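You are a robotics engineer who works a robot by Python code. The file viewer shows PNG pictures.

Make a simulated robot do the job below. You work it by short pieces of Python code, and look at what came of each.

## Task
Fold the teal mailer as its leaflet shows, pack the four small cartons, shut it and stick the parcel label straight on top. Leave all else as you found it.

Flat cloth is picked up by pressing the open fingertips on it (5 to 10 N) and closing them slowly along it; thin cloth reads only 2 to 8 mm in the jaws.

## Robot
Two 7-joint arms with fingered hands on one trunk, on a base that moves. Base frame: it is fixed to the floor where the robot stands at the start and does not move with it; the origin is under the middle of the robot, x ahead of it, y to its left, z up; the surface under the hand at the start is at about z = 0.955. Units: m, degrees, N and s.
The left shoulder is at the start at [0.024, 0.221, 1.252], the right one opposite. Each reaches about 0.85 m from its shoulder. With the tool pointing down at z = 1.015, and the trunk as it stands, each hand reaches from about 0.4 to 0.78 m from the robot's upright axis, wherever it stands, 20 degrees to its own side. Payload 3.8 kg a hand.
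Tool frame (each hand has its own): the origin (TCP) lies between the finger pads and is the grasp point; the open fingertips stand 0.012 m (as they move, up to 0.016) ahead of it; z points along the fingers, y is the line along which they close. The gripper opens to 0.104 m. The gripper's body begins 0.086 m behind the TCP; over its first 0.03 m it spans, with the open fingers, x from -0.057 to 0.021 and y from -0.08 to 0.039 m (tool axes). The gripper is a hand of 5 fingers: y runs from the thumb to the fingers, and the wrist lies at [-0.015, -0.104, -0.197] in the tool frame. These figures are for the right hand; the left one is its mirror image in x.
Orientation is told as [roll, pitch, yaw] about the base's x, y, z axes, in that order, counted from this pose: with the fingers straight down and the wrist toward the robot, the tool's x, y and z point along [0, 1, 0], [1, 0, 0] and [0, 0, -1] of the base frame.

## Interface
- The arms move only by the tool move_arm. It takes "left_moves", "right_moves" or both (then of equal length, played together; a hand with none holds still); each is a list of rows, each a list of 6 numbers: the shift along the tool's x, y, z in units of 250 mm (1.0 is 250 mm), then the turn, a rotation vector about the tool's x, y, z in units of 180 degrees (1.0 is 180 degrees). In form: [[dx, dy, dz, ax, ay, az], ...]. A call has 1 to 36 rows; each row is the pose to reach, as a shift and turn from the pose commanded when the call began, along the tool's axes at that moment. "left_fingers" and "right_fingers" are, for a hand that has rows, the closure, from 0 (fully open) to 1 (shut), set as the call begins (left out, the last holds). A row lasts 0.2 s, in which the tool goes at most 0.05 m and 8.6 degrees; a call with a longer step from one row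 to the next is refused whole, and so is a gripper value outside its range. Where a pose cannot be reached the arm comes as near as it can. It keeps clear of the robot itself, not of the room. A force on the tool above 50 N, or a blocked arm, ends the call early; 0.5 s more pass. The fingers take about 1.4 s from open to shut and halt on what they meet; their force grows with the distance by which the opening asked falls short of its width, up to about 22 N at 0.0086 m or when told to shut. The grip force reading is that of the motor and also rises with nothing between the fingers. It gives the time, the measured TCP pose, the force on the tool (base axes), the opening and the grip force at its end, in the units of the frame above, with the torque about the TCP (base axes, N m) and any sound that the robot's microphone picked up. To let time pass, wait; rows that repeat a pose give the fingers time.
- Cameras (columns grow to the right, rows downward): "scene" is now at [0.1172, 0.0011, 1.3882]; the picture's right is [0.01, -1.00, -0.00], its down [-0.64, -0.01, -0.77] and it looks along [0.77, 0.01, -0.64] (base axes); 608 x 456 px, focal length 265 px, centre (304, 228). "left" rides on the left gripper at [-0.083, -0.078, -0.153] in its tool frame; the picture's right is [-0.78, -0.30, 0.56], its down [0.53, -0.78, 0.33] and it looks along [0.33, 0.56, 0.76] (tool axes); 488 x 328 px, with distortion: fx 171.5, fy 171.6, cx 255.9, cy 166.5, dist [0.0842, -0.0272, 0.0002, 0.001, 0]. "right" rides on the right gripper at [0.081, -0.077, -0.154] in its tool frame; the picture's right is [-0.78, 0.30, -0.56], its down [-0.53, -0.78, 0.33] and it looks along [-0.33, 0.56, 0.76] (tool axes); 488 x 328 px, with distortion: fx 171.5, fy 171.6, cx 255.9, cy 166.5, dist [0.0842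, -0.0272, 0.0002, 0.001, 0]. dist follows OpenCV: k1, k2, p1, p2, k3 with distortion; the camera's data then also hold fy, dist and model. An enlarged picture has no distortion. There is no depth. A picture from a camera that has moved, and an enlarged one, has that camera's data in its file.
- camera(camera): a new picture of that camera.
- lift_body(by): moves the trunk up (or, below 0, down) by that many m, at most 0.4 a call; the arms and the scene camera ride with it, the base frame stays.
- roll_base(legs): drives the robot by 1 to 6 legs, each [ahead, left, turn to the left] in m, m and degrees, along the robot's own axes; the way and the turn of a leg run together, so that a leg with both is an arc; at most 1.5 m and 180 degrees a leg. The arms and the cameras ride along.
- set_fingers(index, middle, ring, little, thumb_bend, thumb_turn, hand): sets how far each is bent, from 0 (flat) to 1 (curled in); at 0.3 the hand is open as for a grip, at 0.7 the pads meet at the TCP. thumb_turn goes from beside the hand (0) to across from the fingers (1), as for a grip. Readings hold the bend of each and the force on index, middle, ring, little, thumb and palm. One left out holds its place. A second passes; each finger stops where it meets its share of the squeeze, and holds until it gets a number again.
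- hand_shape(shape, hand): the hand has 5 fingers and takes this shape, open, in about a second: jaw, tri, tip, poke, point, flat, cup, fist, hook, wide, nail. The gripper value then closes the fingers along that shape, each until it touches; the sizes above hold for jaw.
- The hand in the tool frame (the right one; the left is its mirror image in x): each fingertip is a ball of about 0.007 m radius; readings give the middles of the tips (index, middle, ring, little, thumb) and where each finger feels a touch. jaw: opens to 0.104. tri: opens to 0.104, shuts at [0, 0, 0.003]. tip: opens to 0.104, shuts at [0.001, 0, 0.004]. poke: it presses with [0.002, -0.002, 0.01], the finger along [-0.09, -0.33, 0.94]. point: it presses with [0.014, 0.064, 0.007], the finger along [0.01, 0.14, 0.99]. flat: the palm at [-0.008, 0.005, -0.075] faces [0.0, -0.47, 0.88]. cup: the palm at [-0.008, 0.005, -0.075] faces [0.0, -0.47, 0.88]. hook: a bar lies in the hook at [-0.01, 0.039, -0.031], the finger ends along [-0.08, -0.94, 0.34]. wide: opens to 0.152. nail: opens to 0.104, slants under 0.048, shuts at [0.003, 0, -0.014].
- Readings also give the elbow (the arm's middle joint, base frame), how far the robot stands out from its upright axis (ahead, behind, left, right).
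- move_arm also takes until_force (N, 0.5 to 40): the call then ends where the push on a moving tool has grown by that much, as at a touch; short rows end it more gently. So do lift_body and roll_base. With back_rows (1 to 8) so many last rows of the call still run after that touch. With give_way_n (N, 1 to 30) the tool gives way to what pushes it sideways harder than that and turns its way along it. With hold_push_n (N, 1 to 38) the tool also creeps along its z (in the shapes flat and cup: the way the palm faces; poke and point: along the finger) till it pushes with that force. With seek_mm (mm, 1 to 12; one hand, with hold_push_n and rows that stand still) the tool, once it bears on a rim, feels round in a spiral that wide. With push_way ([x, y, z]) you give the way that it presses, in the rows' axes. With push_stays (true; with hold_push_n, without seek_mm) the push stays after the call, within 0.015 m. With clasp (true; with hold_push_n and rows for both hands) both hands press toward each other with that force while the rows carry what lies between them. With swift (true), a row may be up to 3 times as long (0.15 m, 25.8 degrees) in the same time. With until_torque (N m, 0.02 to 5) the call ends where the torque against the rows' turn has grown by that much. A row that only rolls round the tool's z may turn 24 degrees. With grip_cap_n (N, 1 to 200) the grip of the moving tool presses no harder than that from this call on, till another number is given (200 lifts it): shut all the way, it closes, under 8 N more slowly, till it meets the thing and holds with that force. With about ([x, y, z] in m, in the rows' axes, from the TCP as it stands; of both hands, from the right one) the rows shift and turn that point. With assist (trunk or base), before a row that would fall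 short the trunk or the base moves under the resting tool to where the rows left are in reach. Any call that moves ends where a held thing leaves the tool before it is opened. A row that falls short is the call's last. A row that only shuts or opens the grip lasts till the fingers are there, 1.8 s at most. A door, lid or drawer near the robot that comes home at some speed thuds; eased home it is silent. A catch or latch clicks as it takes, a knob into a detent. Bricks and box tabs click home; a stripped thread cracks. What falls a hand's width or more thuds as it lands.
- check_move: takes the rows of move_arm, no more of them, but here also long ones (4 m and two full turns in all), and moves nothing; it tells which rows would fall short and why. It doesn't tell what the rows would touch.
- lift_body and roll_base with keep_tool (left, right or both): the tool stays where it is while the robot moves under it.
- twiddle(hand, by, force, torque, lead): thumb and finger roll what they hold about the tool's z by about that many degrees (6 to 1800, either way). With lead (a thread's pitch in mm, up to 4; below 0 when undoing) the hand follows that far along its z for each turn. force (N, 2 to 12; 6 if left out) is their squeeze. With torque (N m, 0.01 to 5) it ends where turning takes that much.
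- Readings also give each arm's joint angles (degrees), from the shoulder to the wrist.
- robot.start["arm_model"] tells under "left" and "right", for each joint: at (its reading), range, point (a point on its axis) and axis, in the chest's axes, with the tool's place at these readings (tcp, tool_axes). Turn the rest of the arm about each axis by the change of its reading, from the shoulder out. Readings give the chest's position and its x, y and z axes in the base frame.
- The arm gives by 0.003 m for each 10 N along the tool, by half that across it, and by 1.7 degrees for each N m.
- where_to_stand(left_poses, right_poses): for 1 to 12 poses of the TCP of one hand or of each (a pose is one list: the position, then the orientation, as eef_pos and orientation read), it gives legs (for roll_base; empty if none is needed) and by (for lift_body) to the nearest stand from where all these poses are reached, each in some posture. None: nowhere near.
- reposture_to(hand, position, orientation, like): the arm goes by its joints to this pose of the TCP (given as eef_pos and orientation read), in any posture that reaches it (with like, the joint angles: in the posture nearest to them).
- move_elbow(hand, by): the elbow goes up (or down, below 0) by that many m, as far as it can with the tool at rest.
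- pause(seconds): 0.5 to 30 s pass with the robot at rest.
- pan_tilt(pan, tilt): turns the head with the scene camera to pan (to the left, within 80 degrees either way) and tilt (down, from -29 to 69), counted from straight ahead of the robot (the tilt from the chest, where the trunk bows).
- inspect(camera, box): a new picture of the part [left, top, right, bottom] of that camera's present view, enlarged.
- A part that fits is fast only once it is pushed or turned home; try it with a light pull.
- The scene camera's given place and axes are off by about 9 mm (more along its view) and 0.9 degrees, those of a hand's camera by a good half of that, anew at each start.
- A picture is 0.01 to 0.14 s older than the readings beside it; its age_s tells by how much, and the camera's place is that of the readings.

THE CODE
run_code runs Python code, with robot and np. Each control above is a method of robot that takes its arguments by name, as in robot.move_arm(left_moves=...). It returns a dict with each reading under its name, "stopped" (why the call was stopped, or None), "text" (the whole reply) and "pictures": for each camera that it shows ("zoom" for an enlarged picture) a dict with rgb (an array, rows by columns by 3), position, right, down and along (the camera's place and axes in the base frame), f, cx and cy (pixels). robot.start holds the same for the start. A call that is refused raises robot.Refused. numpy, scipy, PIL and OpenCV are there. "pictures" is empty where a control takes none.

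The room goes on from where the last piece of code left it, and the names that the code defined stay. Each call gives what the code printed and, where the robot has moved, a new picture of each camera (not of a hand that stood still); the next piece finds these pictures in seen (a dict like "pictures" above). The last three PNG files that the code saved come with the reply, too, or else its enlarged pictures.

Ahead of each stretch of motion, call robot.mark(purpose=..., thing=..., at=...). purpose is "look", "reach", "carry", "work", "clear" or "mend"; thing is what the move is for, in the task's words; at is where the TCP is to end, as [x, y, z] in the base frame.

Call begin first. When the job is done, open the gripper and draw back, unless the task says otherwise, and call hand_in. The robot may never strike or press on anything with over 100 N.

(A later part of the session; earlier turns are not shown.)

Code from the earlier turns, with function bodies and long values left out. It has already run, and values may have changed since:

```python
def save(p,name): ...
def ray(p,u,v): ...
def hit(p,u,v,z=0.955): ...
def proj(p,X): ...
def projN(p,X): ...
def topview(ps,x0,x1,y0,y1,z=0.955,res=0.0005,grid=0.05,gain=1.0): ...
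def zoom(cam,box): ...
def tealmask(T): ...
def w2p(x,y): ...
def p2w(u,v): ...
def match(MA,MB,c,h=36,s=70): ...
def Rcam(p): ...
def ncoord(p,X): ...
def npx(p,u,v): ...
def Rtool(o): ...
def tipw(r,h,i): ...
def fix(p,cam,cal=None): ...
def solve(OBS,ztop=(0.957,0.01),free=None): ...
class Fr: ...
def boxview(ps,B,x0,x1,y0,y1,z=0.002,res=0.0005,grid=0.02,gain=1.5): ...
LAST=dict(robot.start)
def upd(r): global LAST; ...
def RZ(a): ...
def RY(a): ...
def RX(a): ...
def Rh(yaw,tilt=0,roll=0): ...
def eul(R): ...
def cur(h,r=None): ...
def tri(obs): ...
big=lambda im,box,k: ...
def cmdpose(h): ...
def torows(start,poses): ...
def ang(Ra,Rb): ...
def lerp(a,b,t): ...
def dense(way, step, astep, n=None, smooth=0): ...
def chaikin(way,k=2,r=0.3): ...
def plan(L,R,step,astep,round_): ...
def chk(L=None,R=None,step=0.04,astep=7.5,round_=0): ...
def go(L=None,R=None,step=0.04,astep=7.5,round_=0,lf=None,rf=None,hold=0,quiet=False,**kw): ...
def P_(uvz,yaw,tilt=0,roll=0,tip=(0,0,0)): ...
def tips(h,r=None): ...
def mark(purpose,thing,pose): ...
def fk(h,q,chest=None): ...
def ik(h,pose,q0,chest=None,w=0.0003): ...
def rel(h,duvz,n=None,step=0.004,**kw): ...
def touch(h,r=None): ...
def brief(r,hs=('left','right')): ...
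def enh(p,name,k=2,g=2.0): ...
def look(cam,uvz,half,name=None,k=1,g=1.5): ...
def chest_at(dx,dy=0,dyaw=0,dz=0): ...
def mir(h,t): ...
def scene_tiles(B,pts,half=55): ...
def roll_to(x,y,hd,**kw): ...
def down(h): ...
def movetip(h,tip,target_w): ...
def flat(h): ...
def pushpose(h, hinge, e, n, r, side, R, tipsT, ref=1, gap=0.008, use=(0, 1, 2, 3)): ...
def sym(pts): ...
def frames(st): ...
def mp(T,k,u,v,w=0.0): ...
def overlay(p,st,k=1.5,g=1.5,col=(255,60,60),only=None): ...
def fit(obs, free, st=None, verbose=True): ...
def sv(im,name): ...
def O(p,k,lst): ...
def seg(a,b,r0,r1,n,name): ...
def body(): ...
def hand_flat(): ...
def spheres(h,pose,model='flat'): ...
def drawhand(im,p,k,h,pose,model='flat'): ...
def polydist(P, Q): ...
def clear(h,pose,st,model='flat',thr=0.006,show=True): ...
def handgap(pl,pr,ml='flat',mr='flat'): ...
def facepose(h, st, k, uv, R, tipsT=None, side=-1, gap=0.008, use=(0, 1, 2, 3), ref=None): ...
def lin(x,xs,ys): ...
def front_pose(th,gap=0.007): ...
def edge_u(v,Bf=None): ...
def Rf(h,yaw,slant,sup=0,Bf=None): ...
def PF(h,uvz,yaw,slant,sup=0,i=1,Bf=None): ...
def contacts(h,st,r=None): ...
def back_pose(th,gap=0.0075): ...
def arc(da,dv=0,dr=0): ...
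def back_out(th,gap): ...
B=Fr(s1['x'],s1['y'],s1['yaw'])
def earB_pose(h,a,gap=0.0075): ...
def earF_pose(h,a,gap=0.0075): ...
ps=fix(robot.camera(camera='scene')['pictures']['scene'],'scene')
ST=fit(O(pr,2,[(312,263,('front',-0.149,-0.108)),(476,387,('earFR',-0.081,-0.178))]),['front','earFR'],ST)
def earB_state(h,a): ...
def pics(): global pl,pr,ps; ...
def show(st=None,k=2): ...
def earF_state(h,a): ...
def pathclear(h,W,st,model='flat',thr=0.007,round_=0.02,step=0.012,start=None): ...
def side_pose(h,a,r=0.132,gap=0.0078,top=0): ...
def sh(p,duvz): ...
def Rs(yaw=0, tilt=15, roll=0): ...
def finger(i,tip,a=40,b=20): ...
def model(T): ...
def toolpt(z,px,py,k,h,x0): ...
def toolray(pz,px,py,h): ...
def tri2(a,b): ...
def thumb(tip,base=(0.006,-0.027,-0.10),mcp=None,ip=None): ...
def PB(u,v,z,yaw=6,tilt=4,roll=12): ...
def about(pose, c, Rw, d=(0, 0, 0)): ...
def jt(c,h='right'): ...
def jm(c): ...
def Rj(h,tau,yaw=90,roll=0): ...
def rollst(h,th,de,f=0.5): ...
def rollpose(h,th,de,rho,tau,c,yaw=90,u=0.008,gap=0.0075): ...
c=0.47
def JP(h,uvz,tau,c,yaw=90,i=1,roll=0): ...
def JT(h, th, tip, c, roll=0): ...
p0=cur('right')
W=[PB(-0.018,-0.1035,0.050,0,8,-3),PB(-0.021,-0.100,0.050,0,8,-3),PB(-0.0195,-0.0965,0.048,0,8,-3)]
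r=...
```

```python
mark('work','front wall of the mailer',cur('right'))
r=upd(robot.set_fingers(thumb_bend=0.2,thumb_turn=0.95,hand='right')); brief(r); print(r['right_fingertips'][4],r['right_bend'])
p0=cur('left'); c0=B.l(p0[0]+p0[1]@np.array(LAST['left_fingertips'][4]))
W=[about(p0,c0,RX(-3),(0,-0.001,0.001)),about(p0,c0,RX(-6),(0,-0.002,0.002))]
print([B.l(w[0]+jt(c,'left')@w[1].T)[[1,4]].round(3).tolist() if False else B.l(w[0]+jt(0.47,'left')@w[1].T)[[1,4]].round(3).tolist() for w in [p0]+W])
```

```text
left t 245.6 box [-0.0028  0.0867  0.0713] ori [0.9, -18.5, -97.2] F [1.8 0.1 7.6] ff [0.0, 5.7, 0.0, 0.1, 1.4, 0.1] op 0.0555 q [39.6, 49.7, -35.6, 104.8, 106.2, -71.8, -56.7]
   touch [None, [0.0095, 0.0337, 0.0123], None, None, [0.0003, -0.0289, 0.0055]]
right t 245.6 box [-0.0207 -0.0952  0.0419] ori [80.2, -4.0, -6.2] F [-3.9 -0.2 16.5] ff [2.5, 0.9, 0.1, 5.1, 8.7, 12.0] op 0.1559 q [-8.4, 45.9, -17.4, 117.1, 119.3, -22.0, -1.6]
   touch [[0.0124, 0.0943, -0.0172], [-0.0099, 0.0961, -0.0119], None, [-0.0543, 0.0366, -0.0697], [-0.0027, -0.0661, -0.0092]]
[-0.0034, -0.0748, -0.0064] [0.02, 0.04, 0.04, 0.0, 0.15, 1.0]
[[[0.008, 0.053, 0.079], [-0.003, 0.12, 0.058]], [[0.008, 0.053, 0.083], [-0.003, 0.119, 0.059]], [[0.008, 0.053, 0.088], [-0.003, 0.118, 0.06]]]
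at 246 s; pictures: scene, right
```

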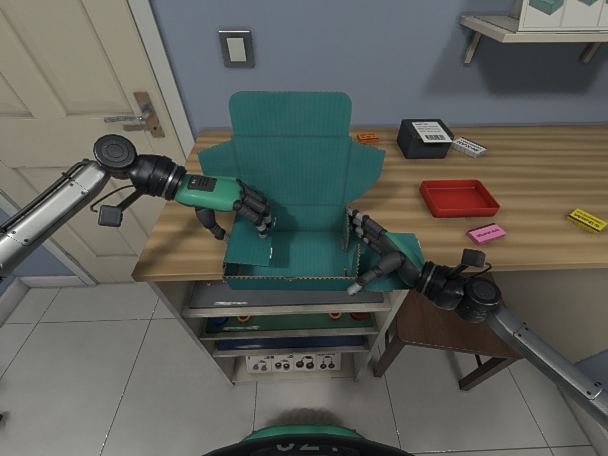

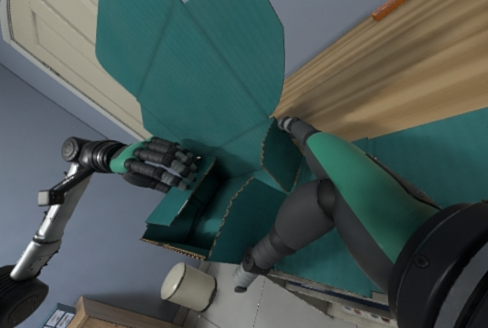

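```python
W=[about(p0,c0,RX(-3),(0,-0.001,0.0015)),about(p0,c0,RX(-6),(0,-0.0015,0.003))]
r=upd(robot.move_arm(left_moves=torows(p0,W+[W[-1]]*4))); brief(r); print(r['right_fingertips'][4],r['right_bend'])
show(dict(rollst('left',91,92,0.1),back=88,front=85))
```

```text
left t 246.9 box [-0.0026  0.0885  0.0748] ori [0.5, -24.4, -97.1] F [0.7 2.1 0.1] ff [0.0, 0.7, 0.1, 0.1, 1.3, 0.0] op 0.0544 q [35.9, 49.7, -32.4, 103.6, 111.4, -70.5, -61.1]
   touch [None, [0.0084, 0.0334, 0.0117], None, None, [-0.0014, -0.0298, 0.0048]]
right t 246.9 box [-0.0189 -0.0941  0.0414] ori [80.3, -4.1, -6.9] F [-3.1  0.  15.7] ff [1.4, 0.0, 0.0, 6.2, 1.3, 9.4] op 0.15 q [-8.6, 46.0, -17.4, 117.3, 118.9, -21.0, -1.4]
   touch [[0.0108, 0.0935, -0.0164], None, None, [-0.0535, 0.0379, -0.0696], [0.0057, -0.0588, -0.0106]]
[0.0057, -0.0703, -0.0028] [0.01, 0.03, 0.04, 0.0, 0.25, 0.94]
at 247 s; pictures: scene, right, left, a.png, b.png, c.png
```

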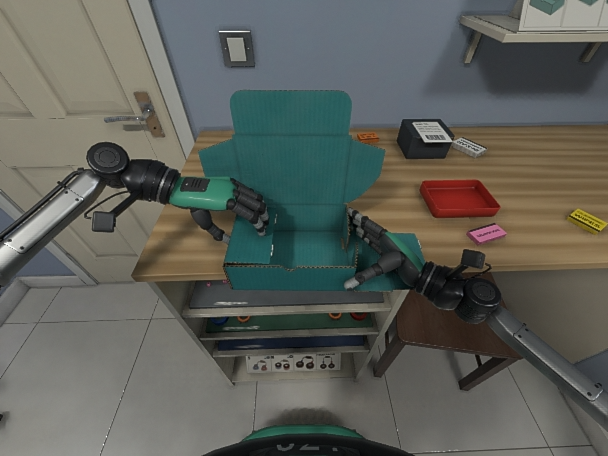

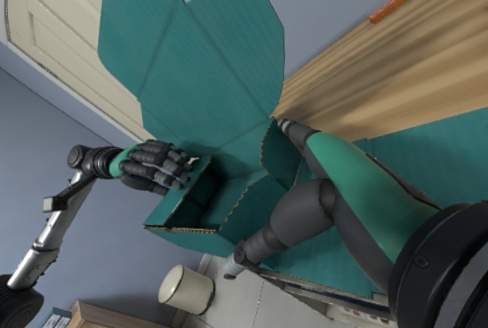

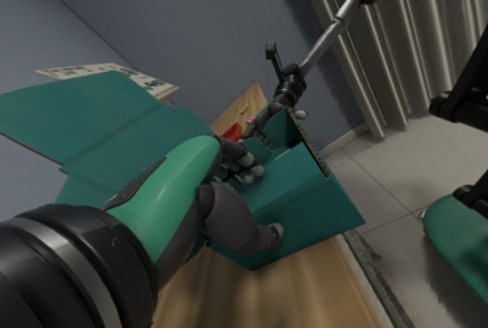

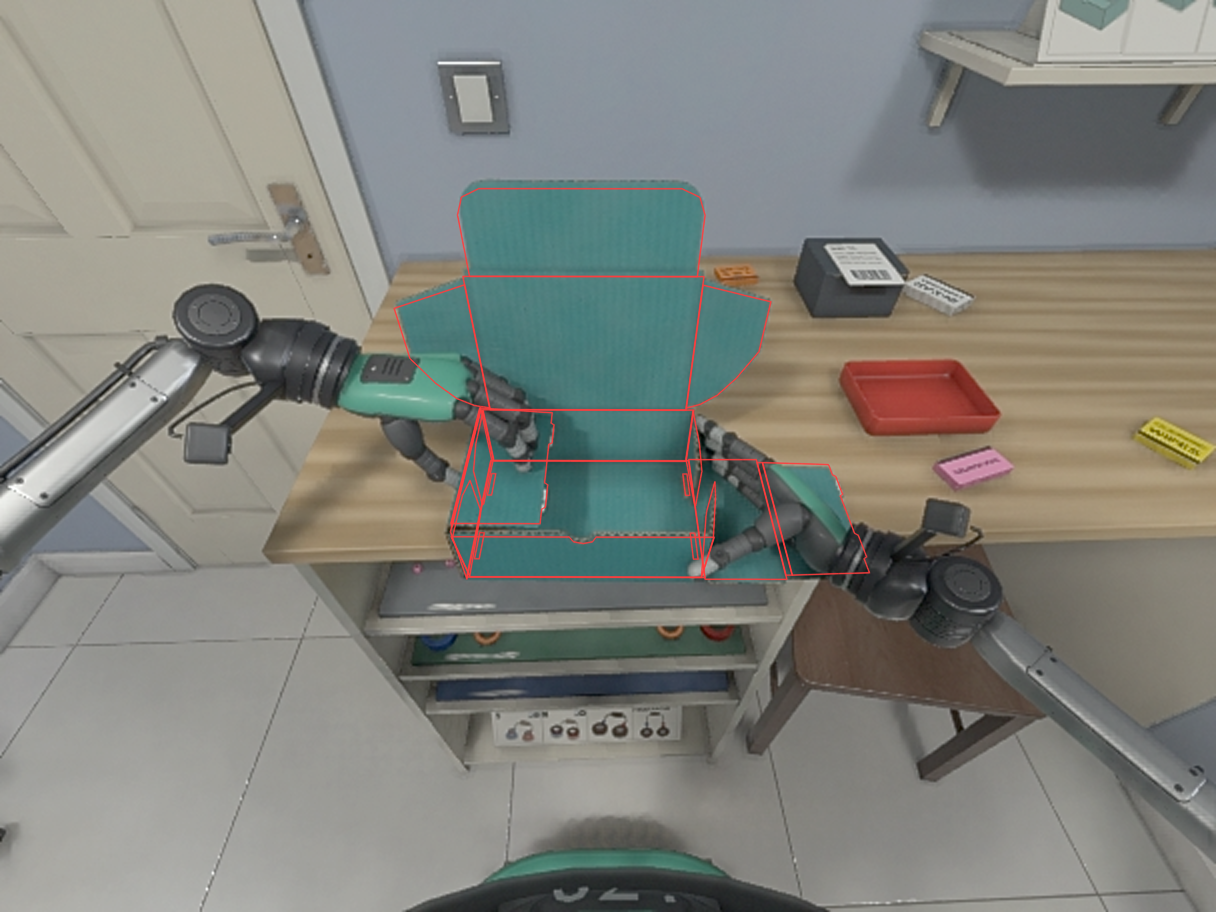

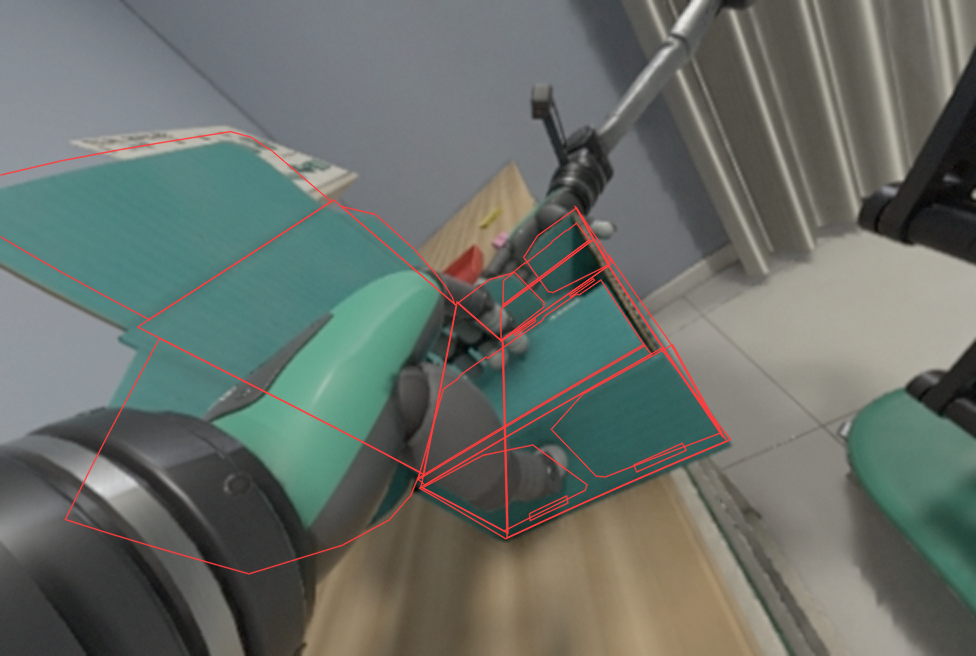

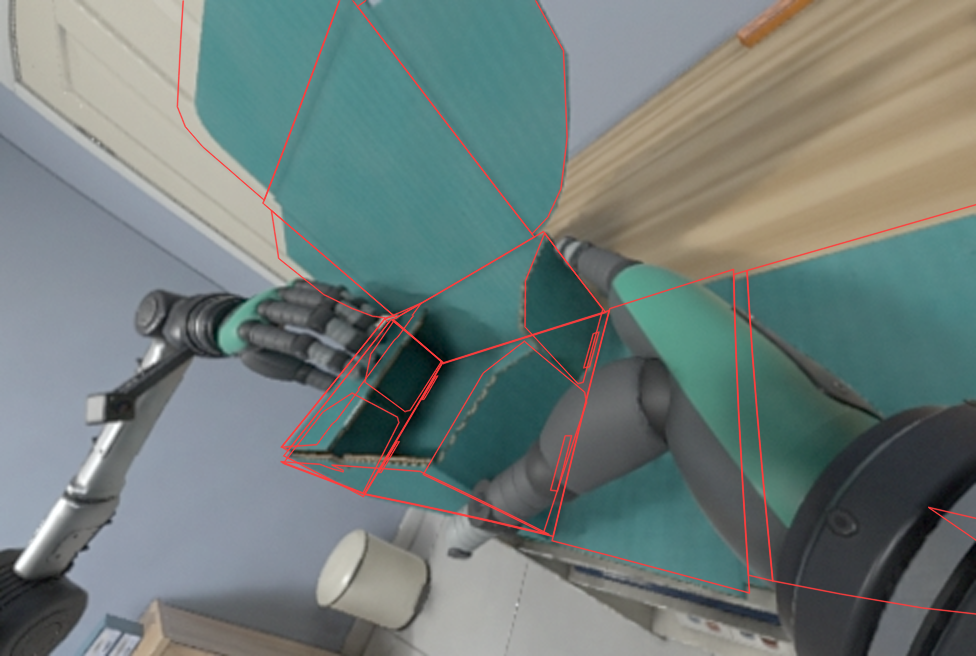

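```python
h='left'; ST.update(front=87.,back=86.,earFR=85.)
def TP(h,v,z,tau,c,u=-0.003):
    s=1 if h=='left' else -1
    return JP(h,(u,s*v,z),tau,c,90,4)
mark('work','left inner wall of the mailer',TP(h,0.1195,0.035,0,0.92))
r=go([TP(h,0.1192,0.057,15,0.47),TP(h,0.1192,0.054,7,0.47)],step=0.006,astep=4); print(tips(h).round(3)); brief(r,['right'])
if not r.get('stopped') and max(r['left_finger forces'])<7:
    r=go([TP(h,0.1195,0.047,-2,0.58)],step=0.005,astep=4,lf=0.58,grip_cap_n=7.5,hold=1); print(tips(h).round(3)); brief(r,['right'])
pics(); sv(overlay(ps,rollst(h,91,135),2),'a.png')
z1=look('scene',(-0.05,0.09,0.06),45,'b.png',1.6,1.9)
z2=look('right',(-0.0,0.108,0.05),55,'c.png',2,2.2)
```

```text
left t 248.3 box [-0.0035  0.0845  0.0618] ori [0.1, -7.0, -97.1] F [-0.6  3.1  2.7] ff [0.1, 1.1, 0.1, 0.0, 3.4, 0.0] op 0.0562 q [46.5, 47.4, -41.9, 106.1, 96.3, -76.7, -47.6]
   touch [None, [0.0135, 0.0349, 0.0119], None, None, [0.0, -0.0294, 0.0035]]
[[-0.009  0.05   0.062]
 [ 0.008  0.049  0.062]
 [ 0.024  0.05   0.066]
 [ 0.04   0.049  0.081]
 [-0.003  0.12   0.054]]
right t 248.3 box [-0.0188 -0.0942  0.0414] ori [80.3, -4.1, -6.9] F [-2.   1.6 15.5] ff [1.5, 0.0, 0.0, 6.2, 1.2, 9.4] op 0.1498 q [-8.6, 45.9, -17.4, 117.3, 118.9, -21.0, -1.5]
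   touch [[0.0116, 0.0944, -0.0156], None, None, [-0.0537, 0.0382, -0.069], [0.0071, -0.0585, -0.0116]]
left t 249.6 box [-0.003   0.0912  0.049 ] ori [-0.2, 2.3, -97.0] F [-0.4  2.3  1.1] ff [1.5, 0.1, 0.0, 0.0, 3.9, 0.1] op 0.0432 q [50.8, 45.5, -46.6, 105.8, 89.2, -81.4, -43.0]
   touch [[-0.0063, 0.0219, 0.0076], None, None, None, [-0.0011, -0.0234, 0.002]]
[[-0.009  0.065  0.045]
 [ 0.007  0.063  0.045]
 [ 0.025  0.066  0.048]
 [ 0.039  0.064  0.06 ]
 [-0.004  0.12   0.049]]
right t 249.6 box [-0.0189 -0.0941  0.0414] ori [80.3, -4.1, -6.9] F [-1.5  1.6 16.5] ff [0.2, 0.2, 0.1, 6.7, 1.1, 9.7] op 0.1514 q [-8.5, 46.0, -17.5, 117.3, 118.9, -21.0, -1.4]
   touch [None, None, None, [-0.0547, 0.038, -0.0691], [0.0102, -0.0577, -0.0118]]
at 250 s; pictures: scene, left, a.png, b.png, c.png
```

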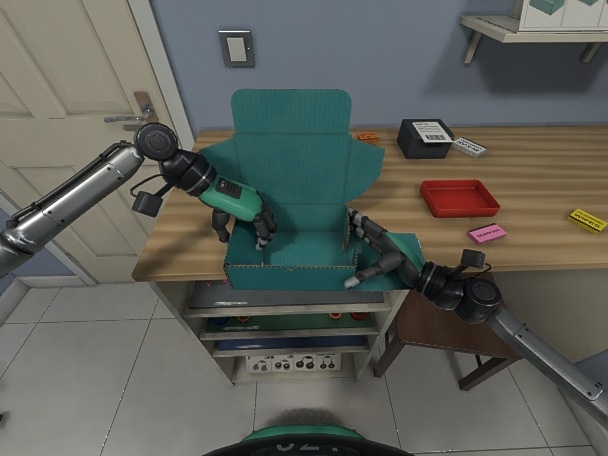

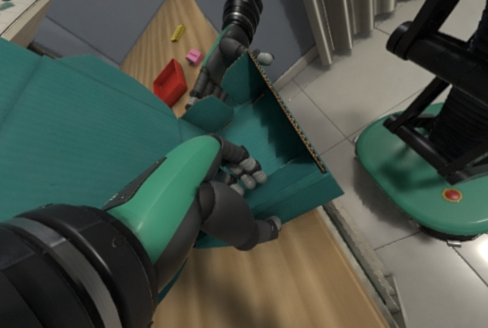

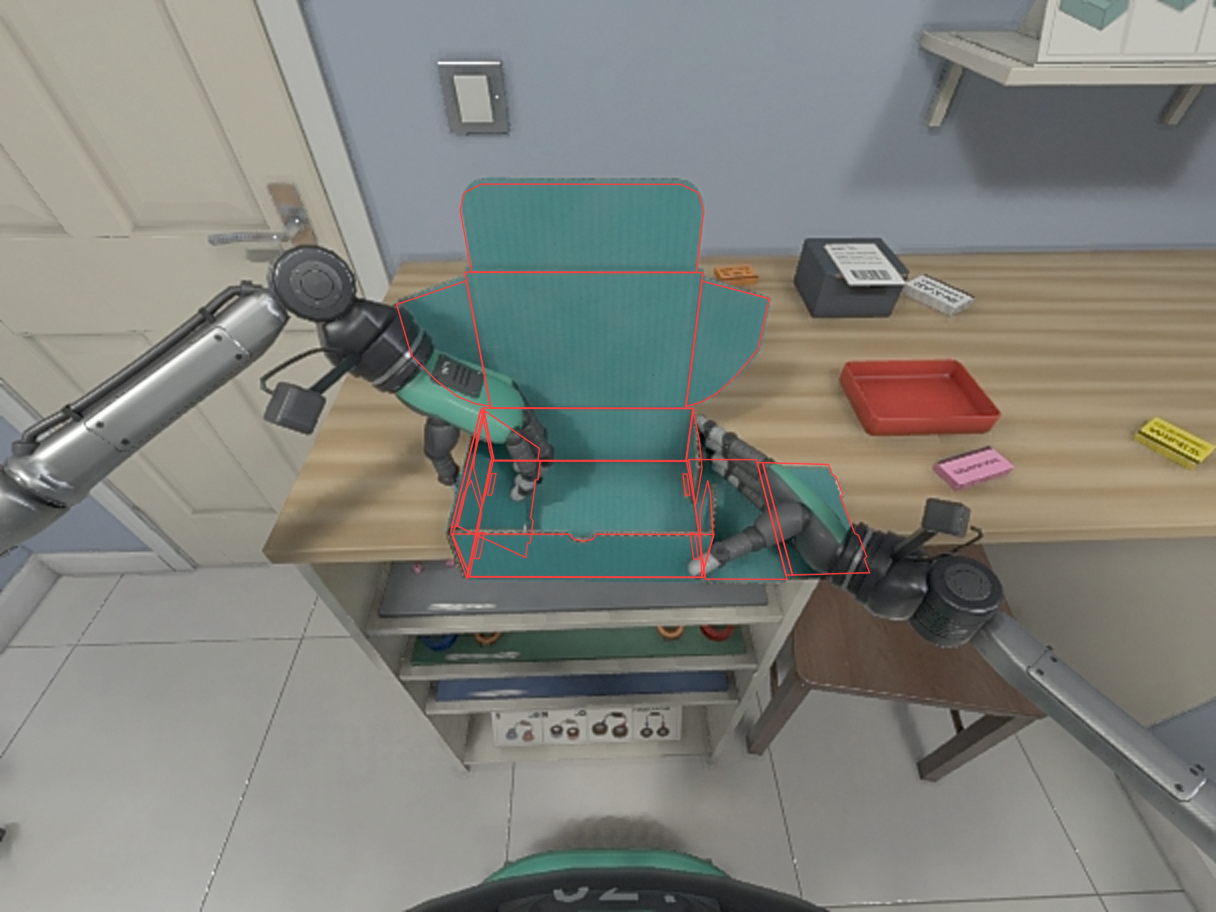

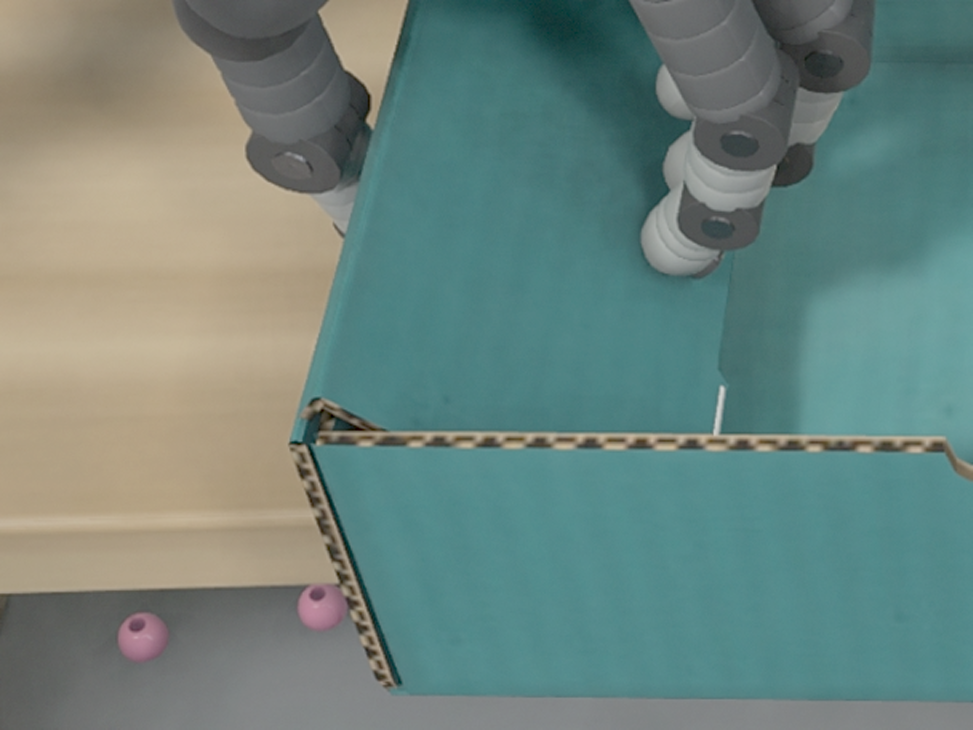

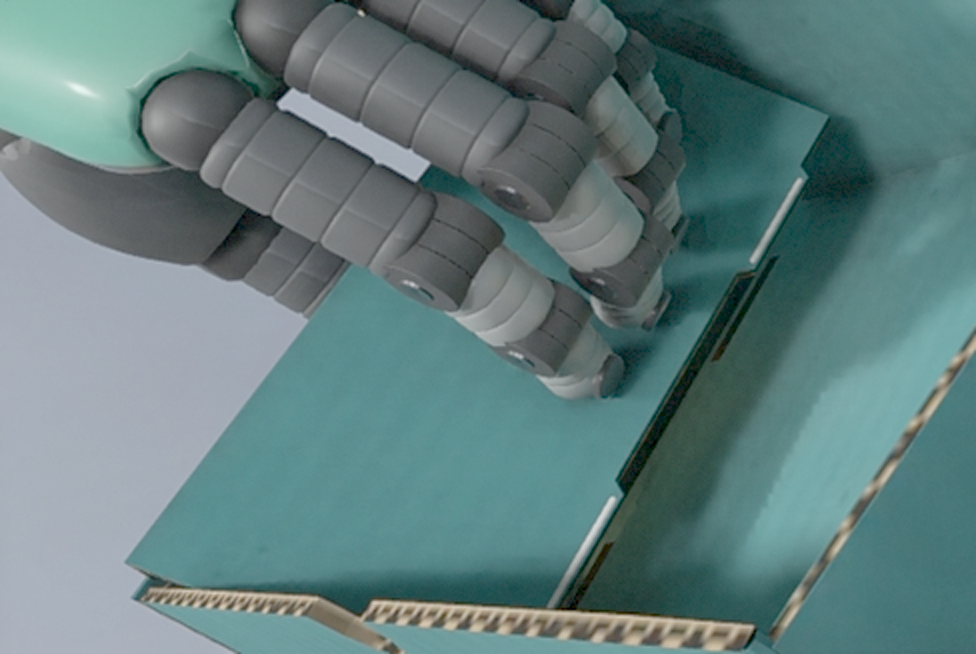

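```python
r=go([TP(h,0.1198,0.040,-5,0.75)],step=0.005,astep=4,lf=0.75,hold=1); print(tips(h).round(3))
if not r.get('stopped'):
    r=go([TP(h,0.120,0.033,-1,0.92)],step=0.005,astep=4,lf=0.9,grip_cap_n=12,hold=2); print(tips(h).round(3)); brief(r,['right'])
pics(); sv(overlay(ps,rollst(h,91,178),2),'a.png')
z1=look('scene',(-0.05,0.09,0.06),45,'b.png',1.6,1.9)
z2=look('right',(-0.0,0.108,0.04),55,'c.png',2,2.2)
```

```text
left t 251.1 box [-0.0017  0.0991  0.0417] ori [0.1, 4.8, -97.0] F [-0.5  2.6  0.9] ff [1.5, 0.0, 0.4, 0.0, 4.8, 0.0] op 0.0305 q [51.0, 45.8, -47.8, 105.8, 87.3, -82.2, -42.9]
   touch [[-0.005, 0.0123, 0.006], None, [0.0286, 0.0127, 0.0022], None, [-0.0003, -0.0151, 0.0026]]
[[-0.008  0.081  0.038]
 [ 0.008  0.079  0.037]
 [ 0.026  0.082  0.041]
 [ 0.041  0.079  0.053]
 [-0.002  0.12   0.041]]
left t 252.6 box [-0.0035  0.1048  0.0361] ori [0.3, 0.7, -97.2] F [ 3.2 -0.2  5.5] ff [5.6, 2.1, 1.4, 0.0, 8.3, 0.0] op 0.0191 q [47.6, 48.3, -45.2, 106.0, 90.8, -79.2, -47.0]
   touch [[-0.0065, 0.0087, 0.0041], [0.0112, 0.0091, 0.0035], [0.0272, 0.0097, 0.0015], None, [0.0, -0.0077, 0.0014]]
[[-0.009  0.091  0.033]
 [ 0.007  0.09   0.033]
 [ 0.024  0.091  0.036]
 [ 0.039  0.092  0.049]
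 [-0.004  0.118  0.034]]
right t 252.6 box [-0.019  -0.0943  0.0415] ori [80.3, -4.0, -6.8] F [-2.4  1.4 16.2] ff [0.8, 0.1, 0.0, 6.6, 1.5, 9.2] op 0.1503 q [-8.4, 46.1, -17.6, 117.3, 118.9, -21.1, -1.3]
   touch [[0.0122, 0.0941, -0.016], None, None, [-0.0544, 0.0389, -0.0683], [0.0135, -0.0573, -0.0119]]
at 253 s; pictures: scene, left, a.png, b.png, c.png
```

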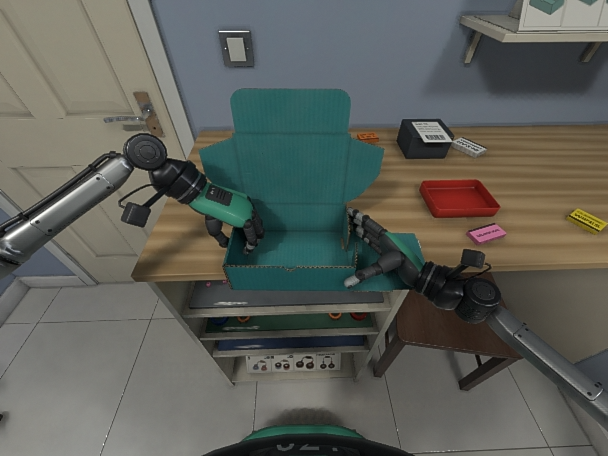

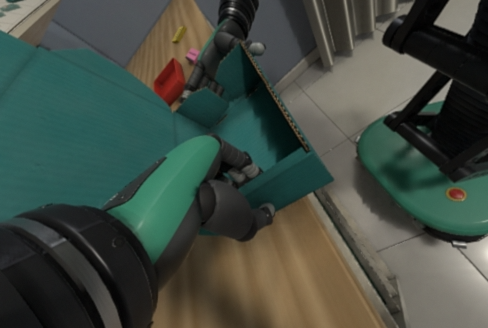

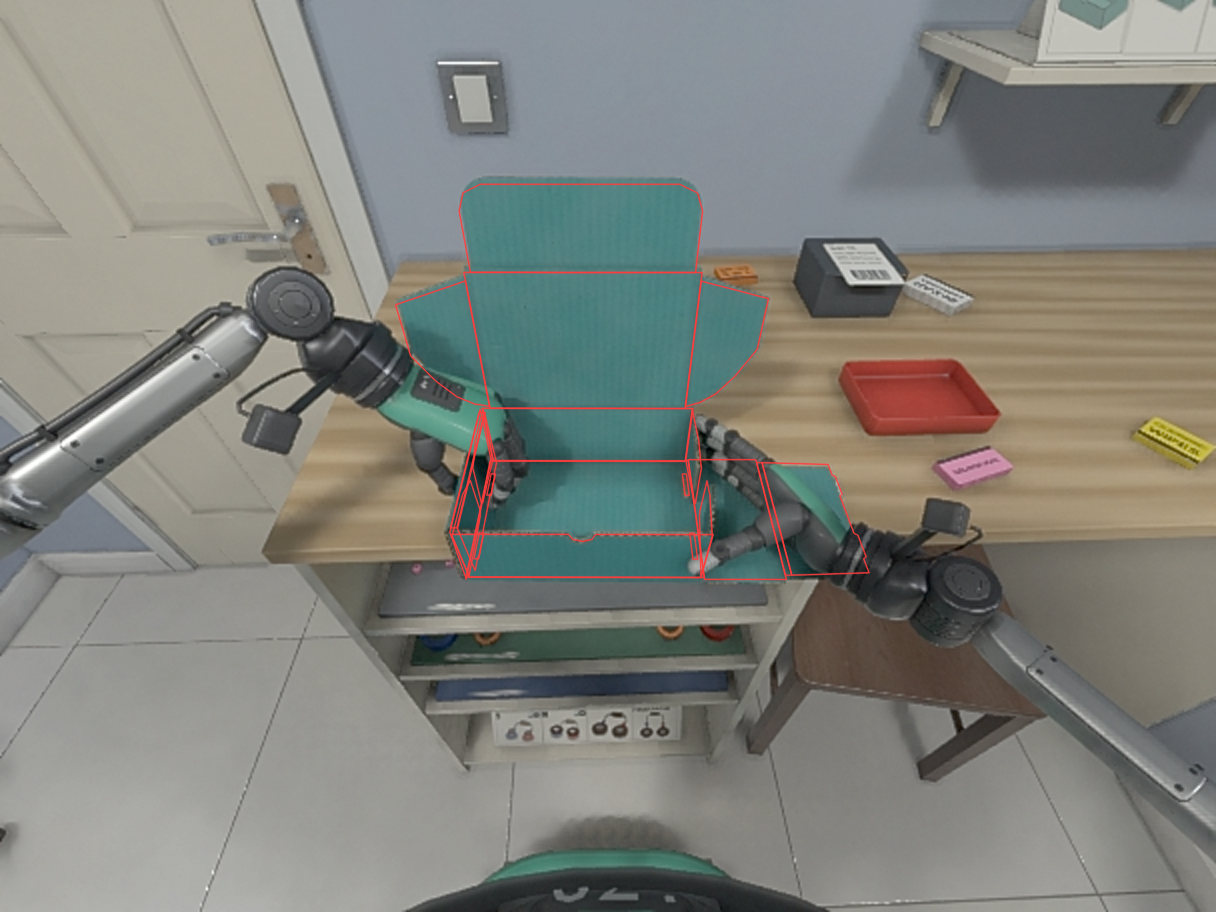

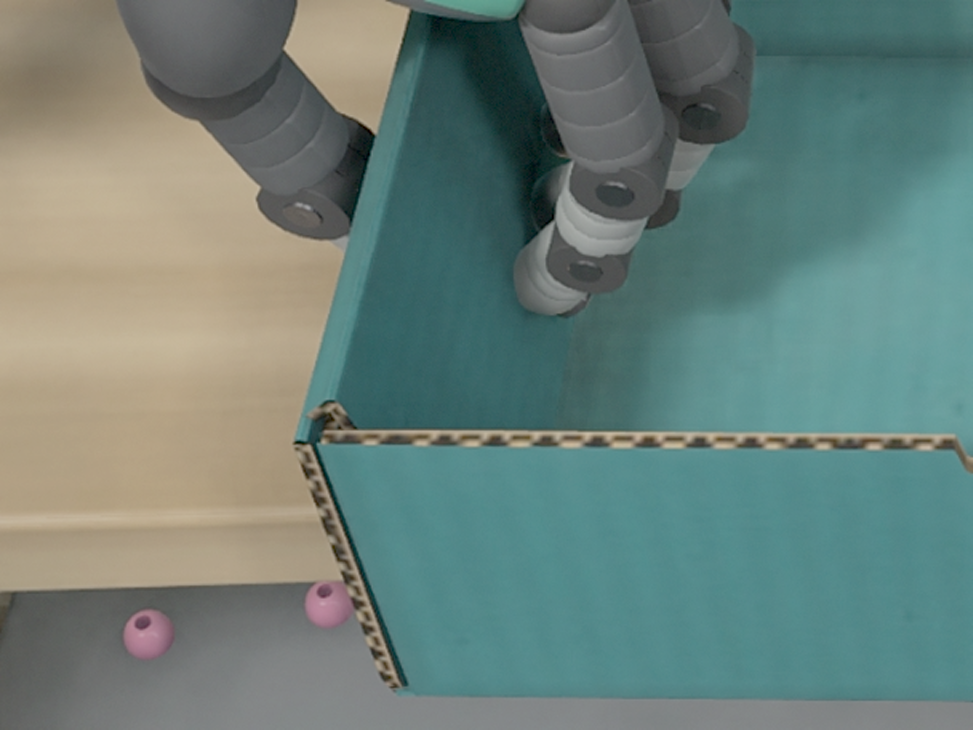

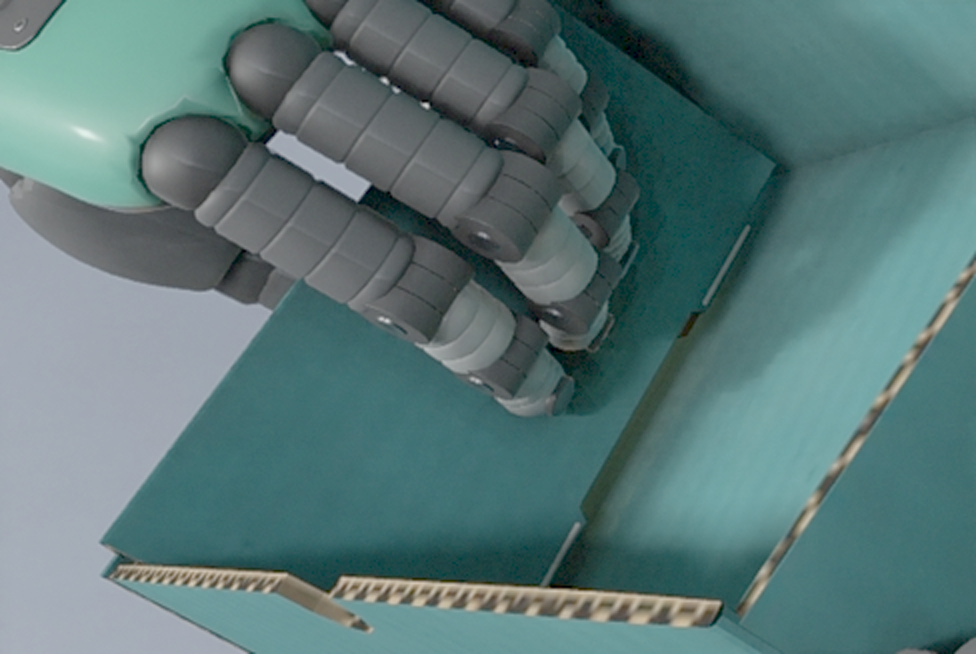

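```python
p0=cur(h); W=[sh(p0,(0.001,0.0015,0)),sh(p0,(0.001,0.003,0))]
r=upd(robot.move_arm(left_moves=torows(p0,W+[W[-1]]*4),left_fingers=1.0,grip_cap_n=22)); brief(r); print(tips(h).round(3))
pics(); sv(overlay(ps,rollst(h,91,180),2),'a.png')
z1=look('scene',(-0.05,0.09,0.06),45,'b.png',1.6,1.9)
z2=look('right',(-0.0,0.108,0.04),55,'c.png',2,2.2)
```

```text
left t 254.0 box [-0.0036  0.1099  0.0355] ori [-0.1, 0.9, -97.3] F [1.6 1.5 1.8] ff [8.4, 3.6, 1.8, 0.5, 16.2, 0.0] op 0.0132 q [47.5, 48.6, -45.1, 105.6, 91.2, -79.6, -47.5]
   touch [[-0.0058, 0.0058, 0.0033], [0.0109, 0.0066, 0.0026], [0.0267, 0.006, -0.0016], [0.0421, 0.0055, -0.0126], [-0.0003, -0.0042, 0.0014]]
right t 254.0 box [-0.0189 -0.0943  0.0414] ori [80.3, -4.0, -6.7] F [-2.   0.9 16.8] ff [0.8, 0.1, 0.0, 6.5, 1.8, 9.0] op 0.1503 q [-8.5, 46.1, -17.5, 117.3, 119.0, -21.1, -1.3]
   touch [[0.0121, 0.0938, -0.0157], None, None, [-0.0542, 0.0367, -0.0676], [0.013, -0.0579, -0.0123]]
[[-0.01   0.1    0.032]
 [ 0.007  0.099  0.034]
 [ 0.024  0.099  0.036]
 [ 0.038  0.098  0.047]
 [-0.004  0.119  0.034]]
at 254 s; pictures: scene, left, a.png, b.png, c.png
```

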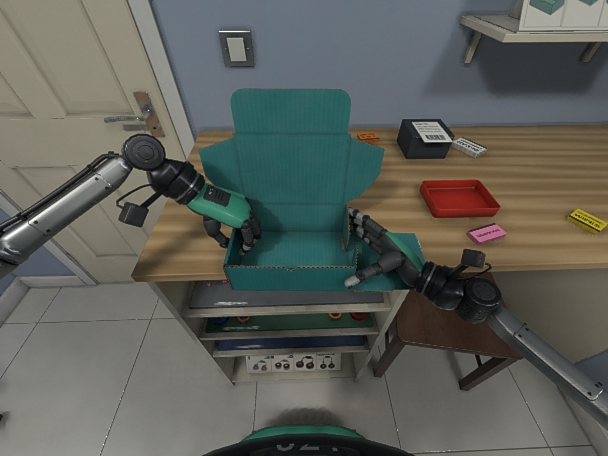

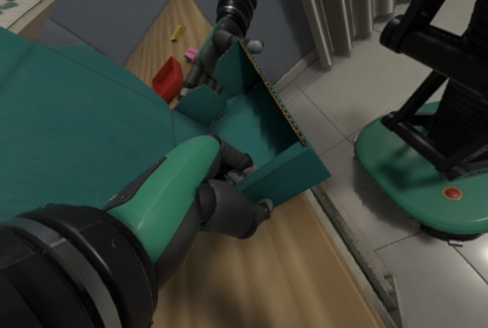

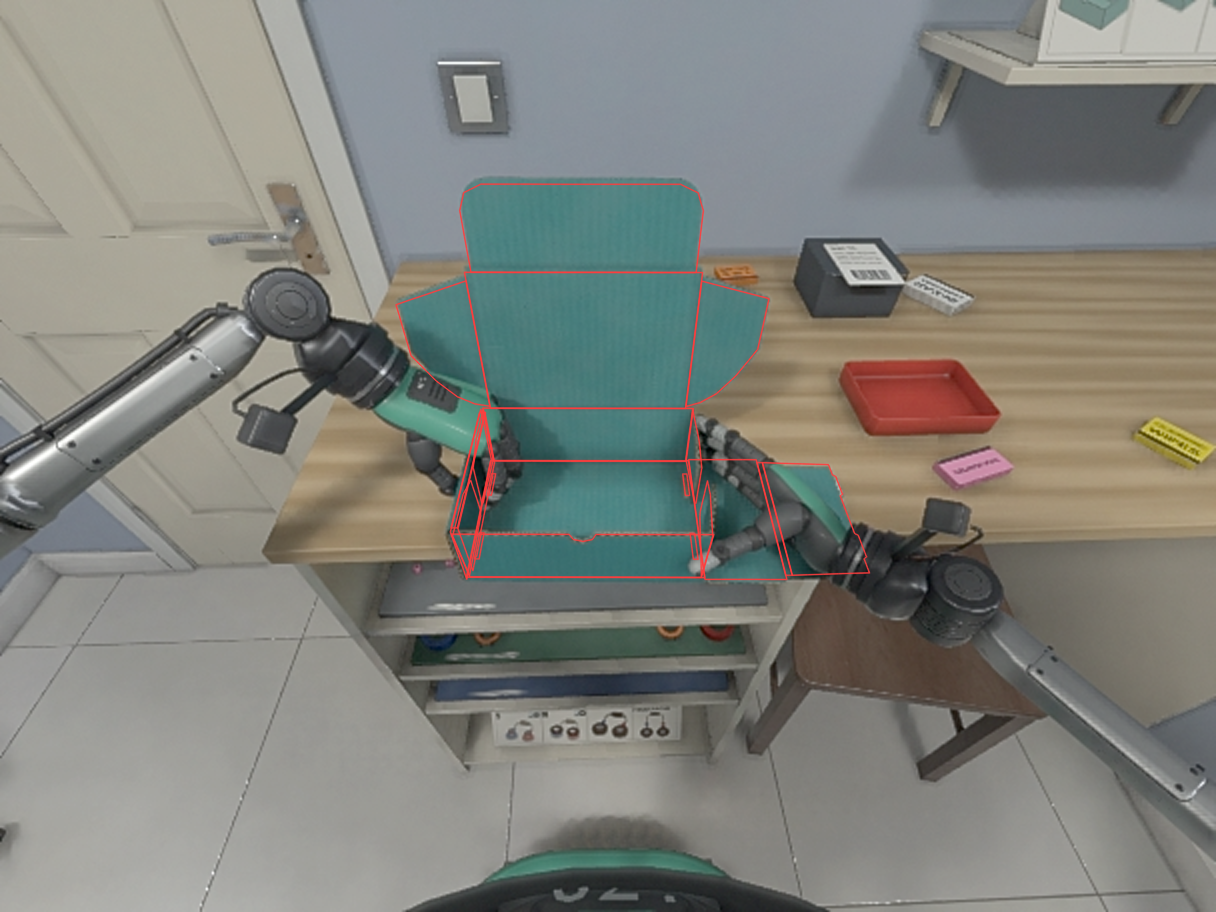

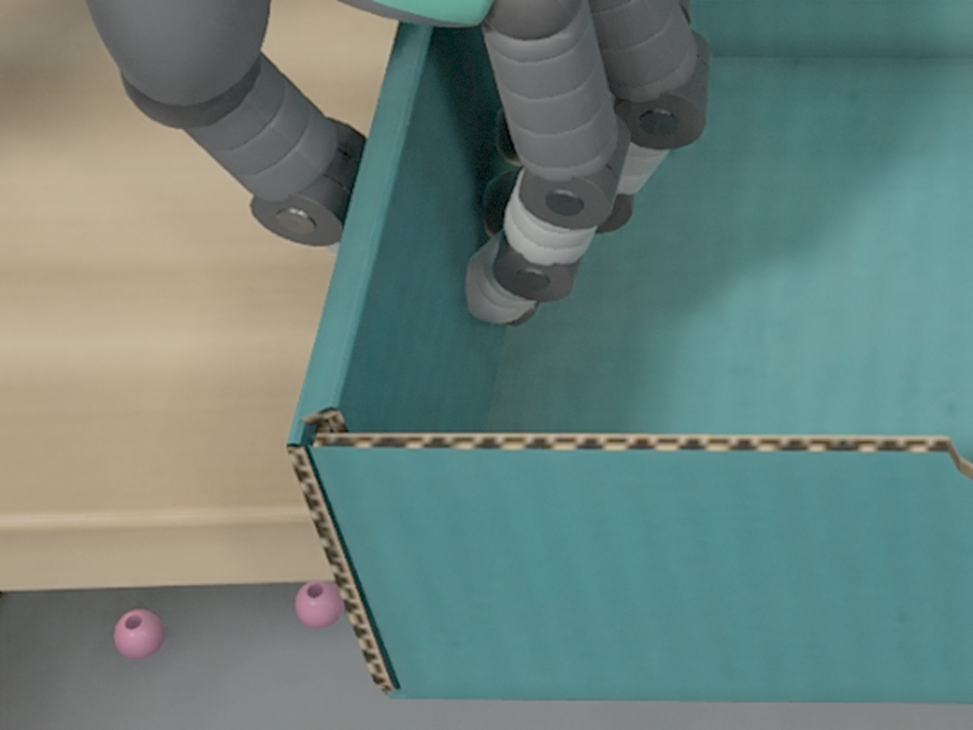

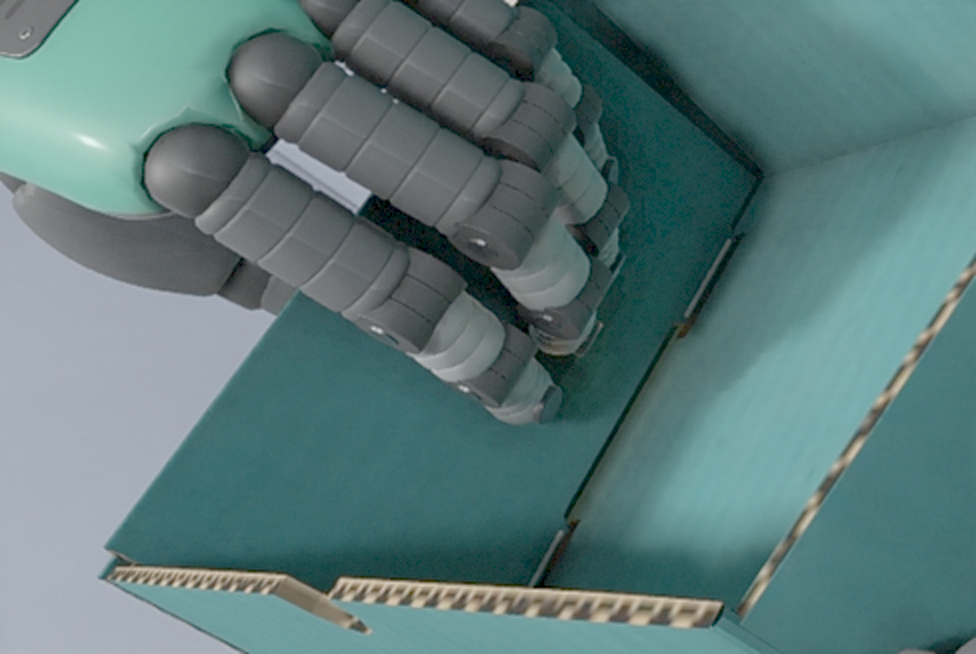

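```python
r=rel('left',(0,0,-0.016),step=0.004,until_force=24,hold=1); print(r['text'][:600]); print([k for k in r if 'sound' in k or 'hear' in k])
pics()
z1=look('scene',(-0.05,0.09,0.06),45,'b.png',1.6,1.9)
z2=look('right',(-0.0,0.108,0.01),35,'c.png',2,2.2)
```

```text
left t 255.5 box [-0.0034  0.1096  0.0295] ori [0.3, 0.5, -97.2] F [ 0.5  4.9 21. ] ff [10.8, 3.5, 1.1, 0.3, 20.1, 0.0] op 0.0126 q [46.6, 48.5, -45.1, 105.3, 90.7, -78.5, -48.3]
   touch [[-0.0059, 0.0054, 0.0029], [0.011, 0.0044, 0.0023], [0.0271, 0.005, 0.0004], None, [-0.0003, -0.0036, 0.0013]]
time_s: 255.5
left_eef_pos: [0.381, 0.2818, 0.9845]
left_orientation: [0.3, 0.5, -97.2]
left_wrist_force: [1.1, 4.8, 21.0]
left_moment: [-0.02, -0.03, -0.04]
left_opening: 0.0126
left_grip_force: 22.3
left_shape: jaw
left_bend: [0.7, 0.69, 0.68, 0.69, 0.65, 1.0]
left_finger forces: [10.8, 3.5, 1.1, 0.3, 20.1, 0.0]
left_fingertips: [[-0.0064, 0.0092, 0.0027], [0.0107, 0.0097, 0.0022], [0.0271, 0.0107, 0.0003], [0.0415, 0.0116, -0.0118], [0.0, -0.0089, 0.0013]]
left_touch: [[-0.0059, 0.0054, 0.0029], [0.011, 0.0044, 0.0023], [0.0271, 0.005, 0.0004], -, [-0.0003, -0.0036, 0.0013]]
left_joint angl
[]
at 256 s; pictures: scene, left, b.png, c.png
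```

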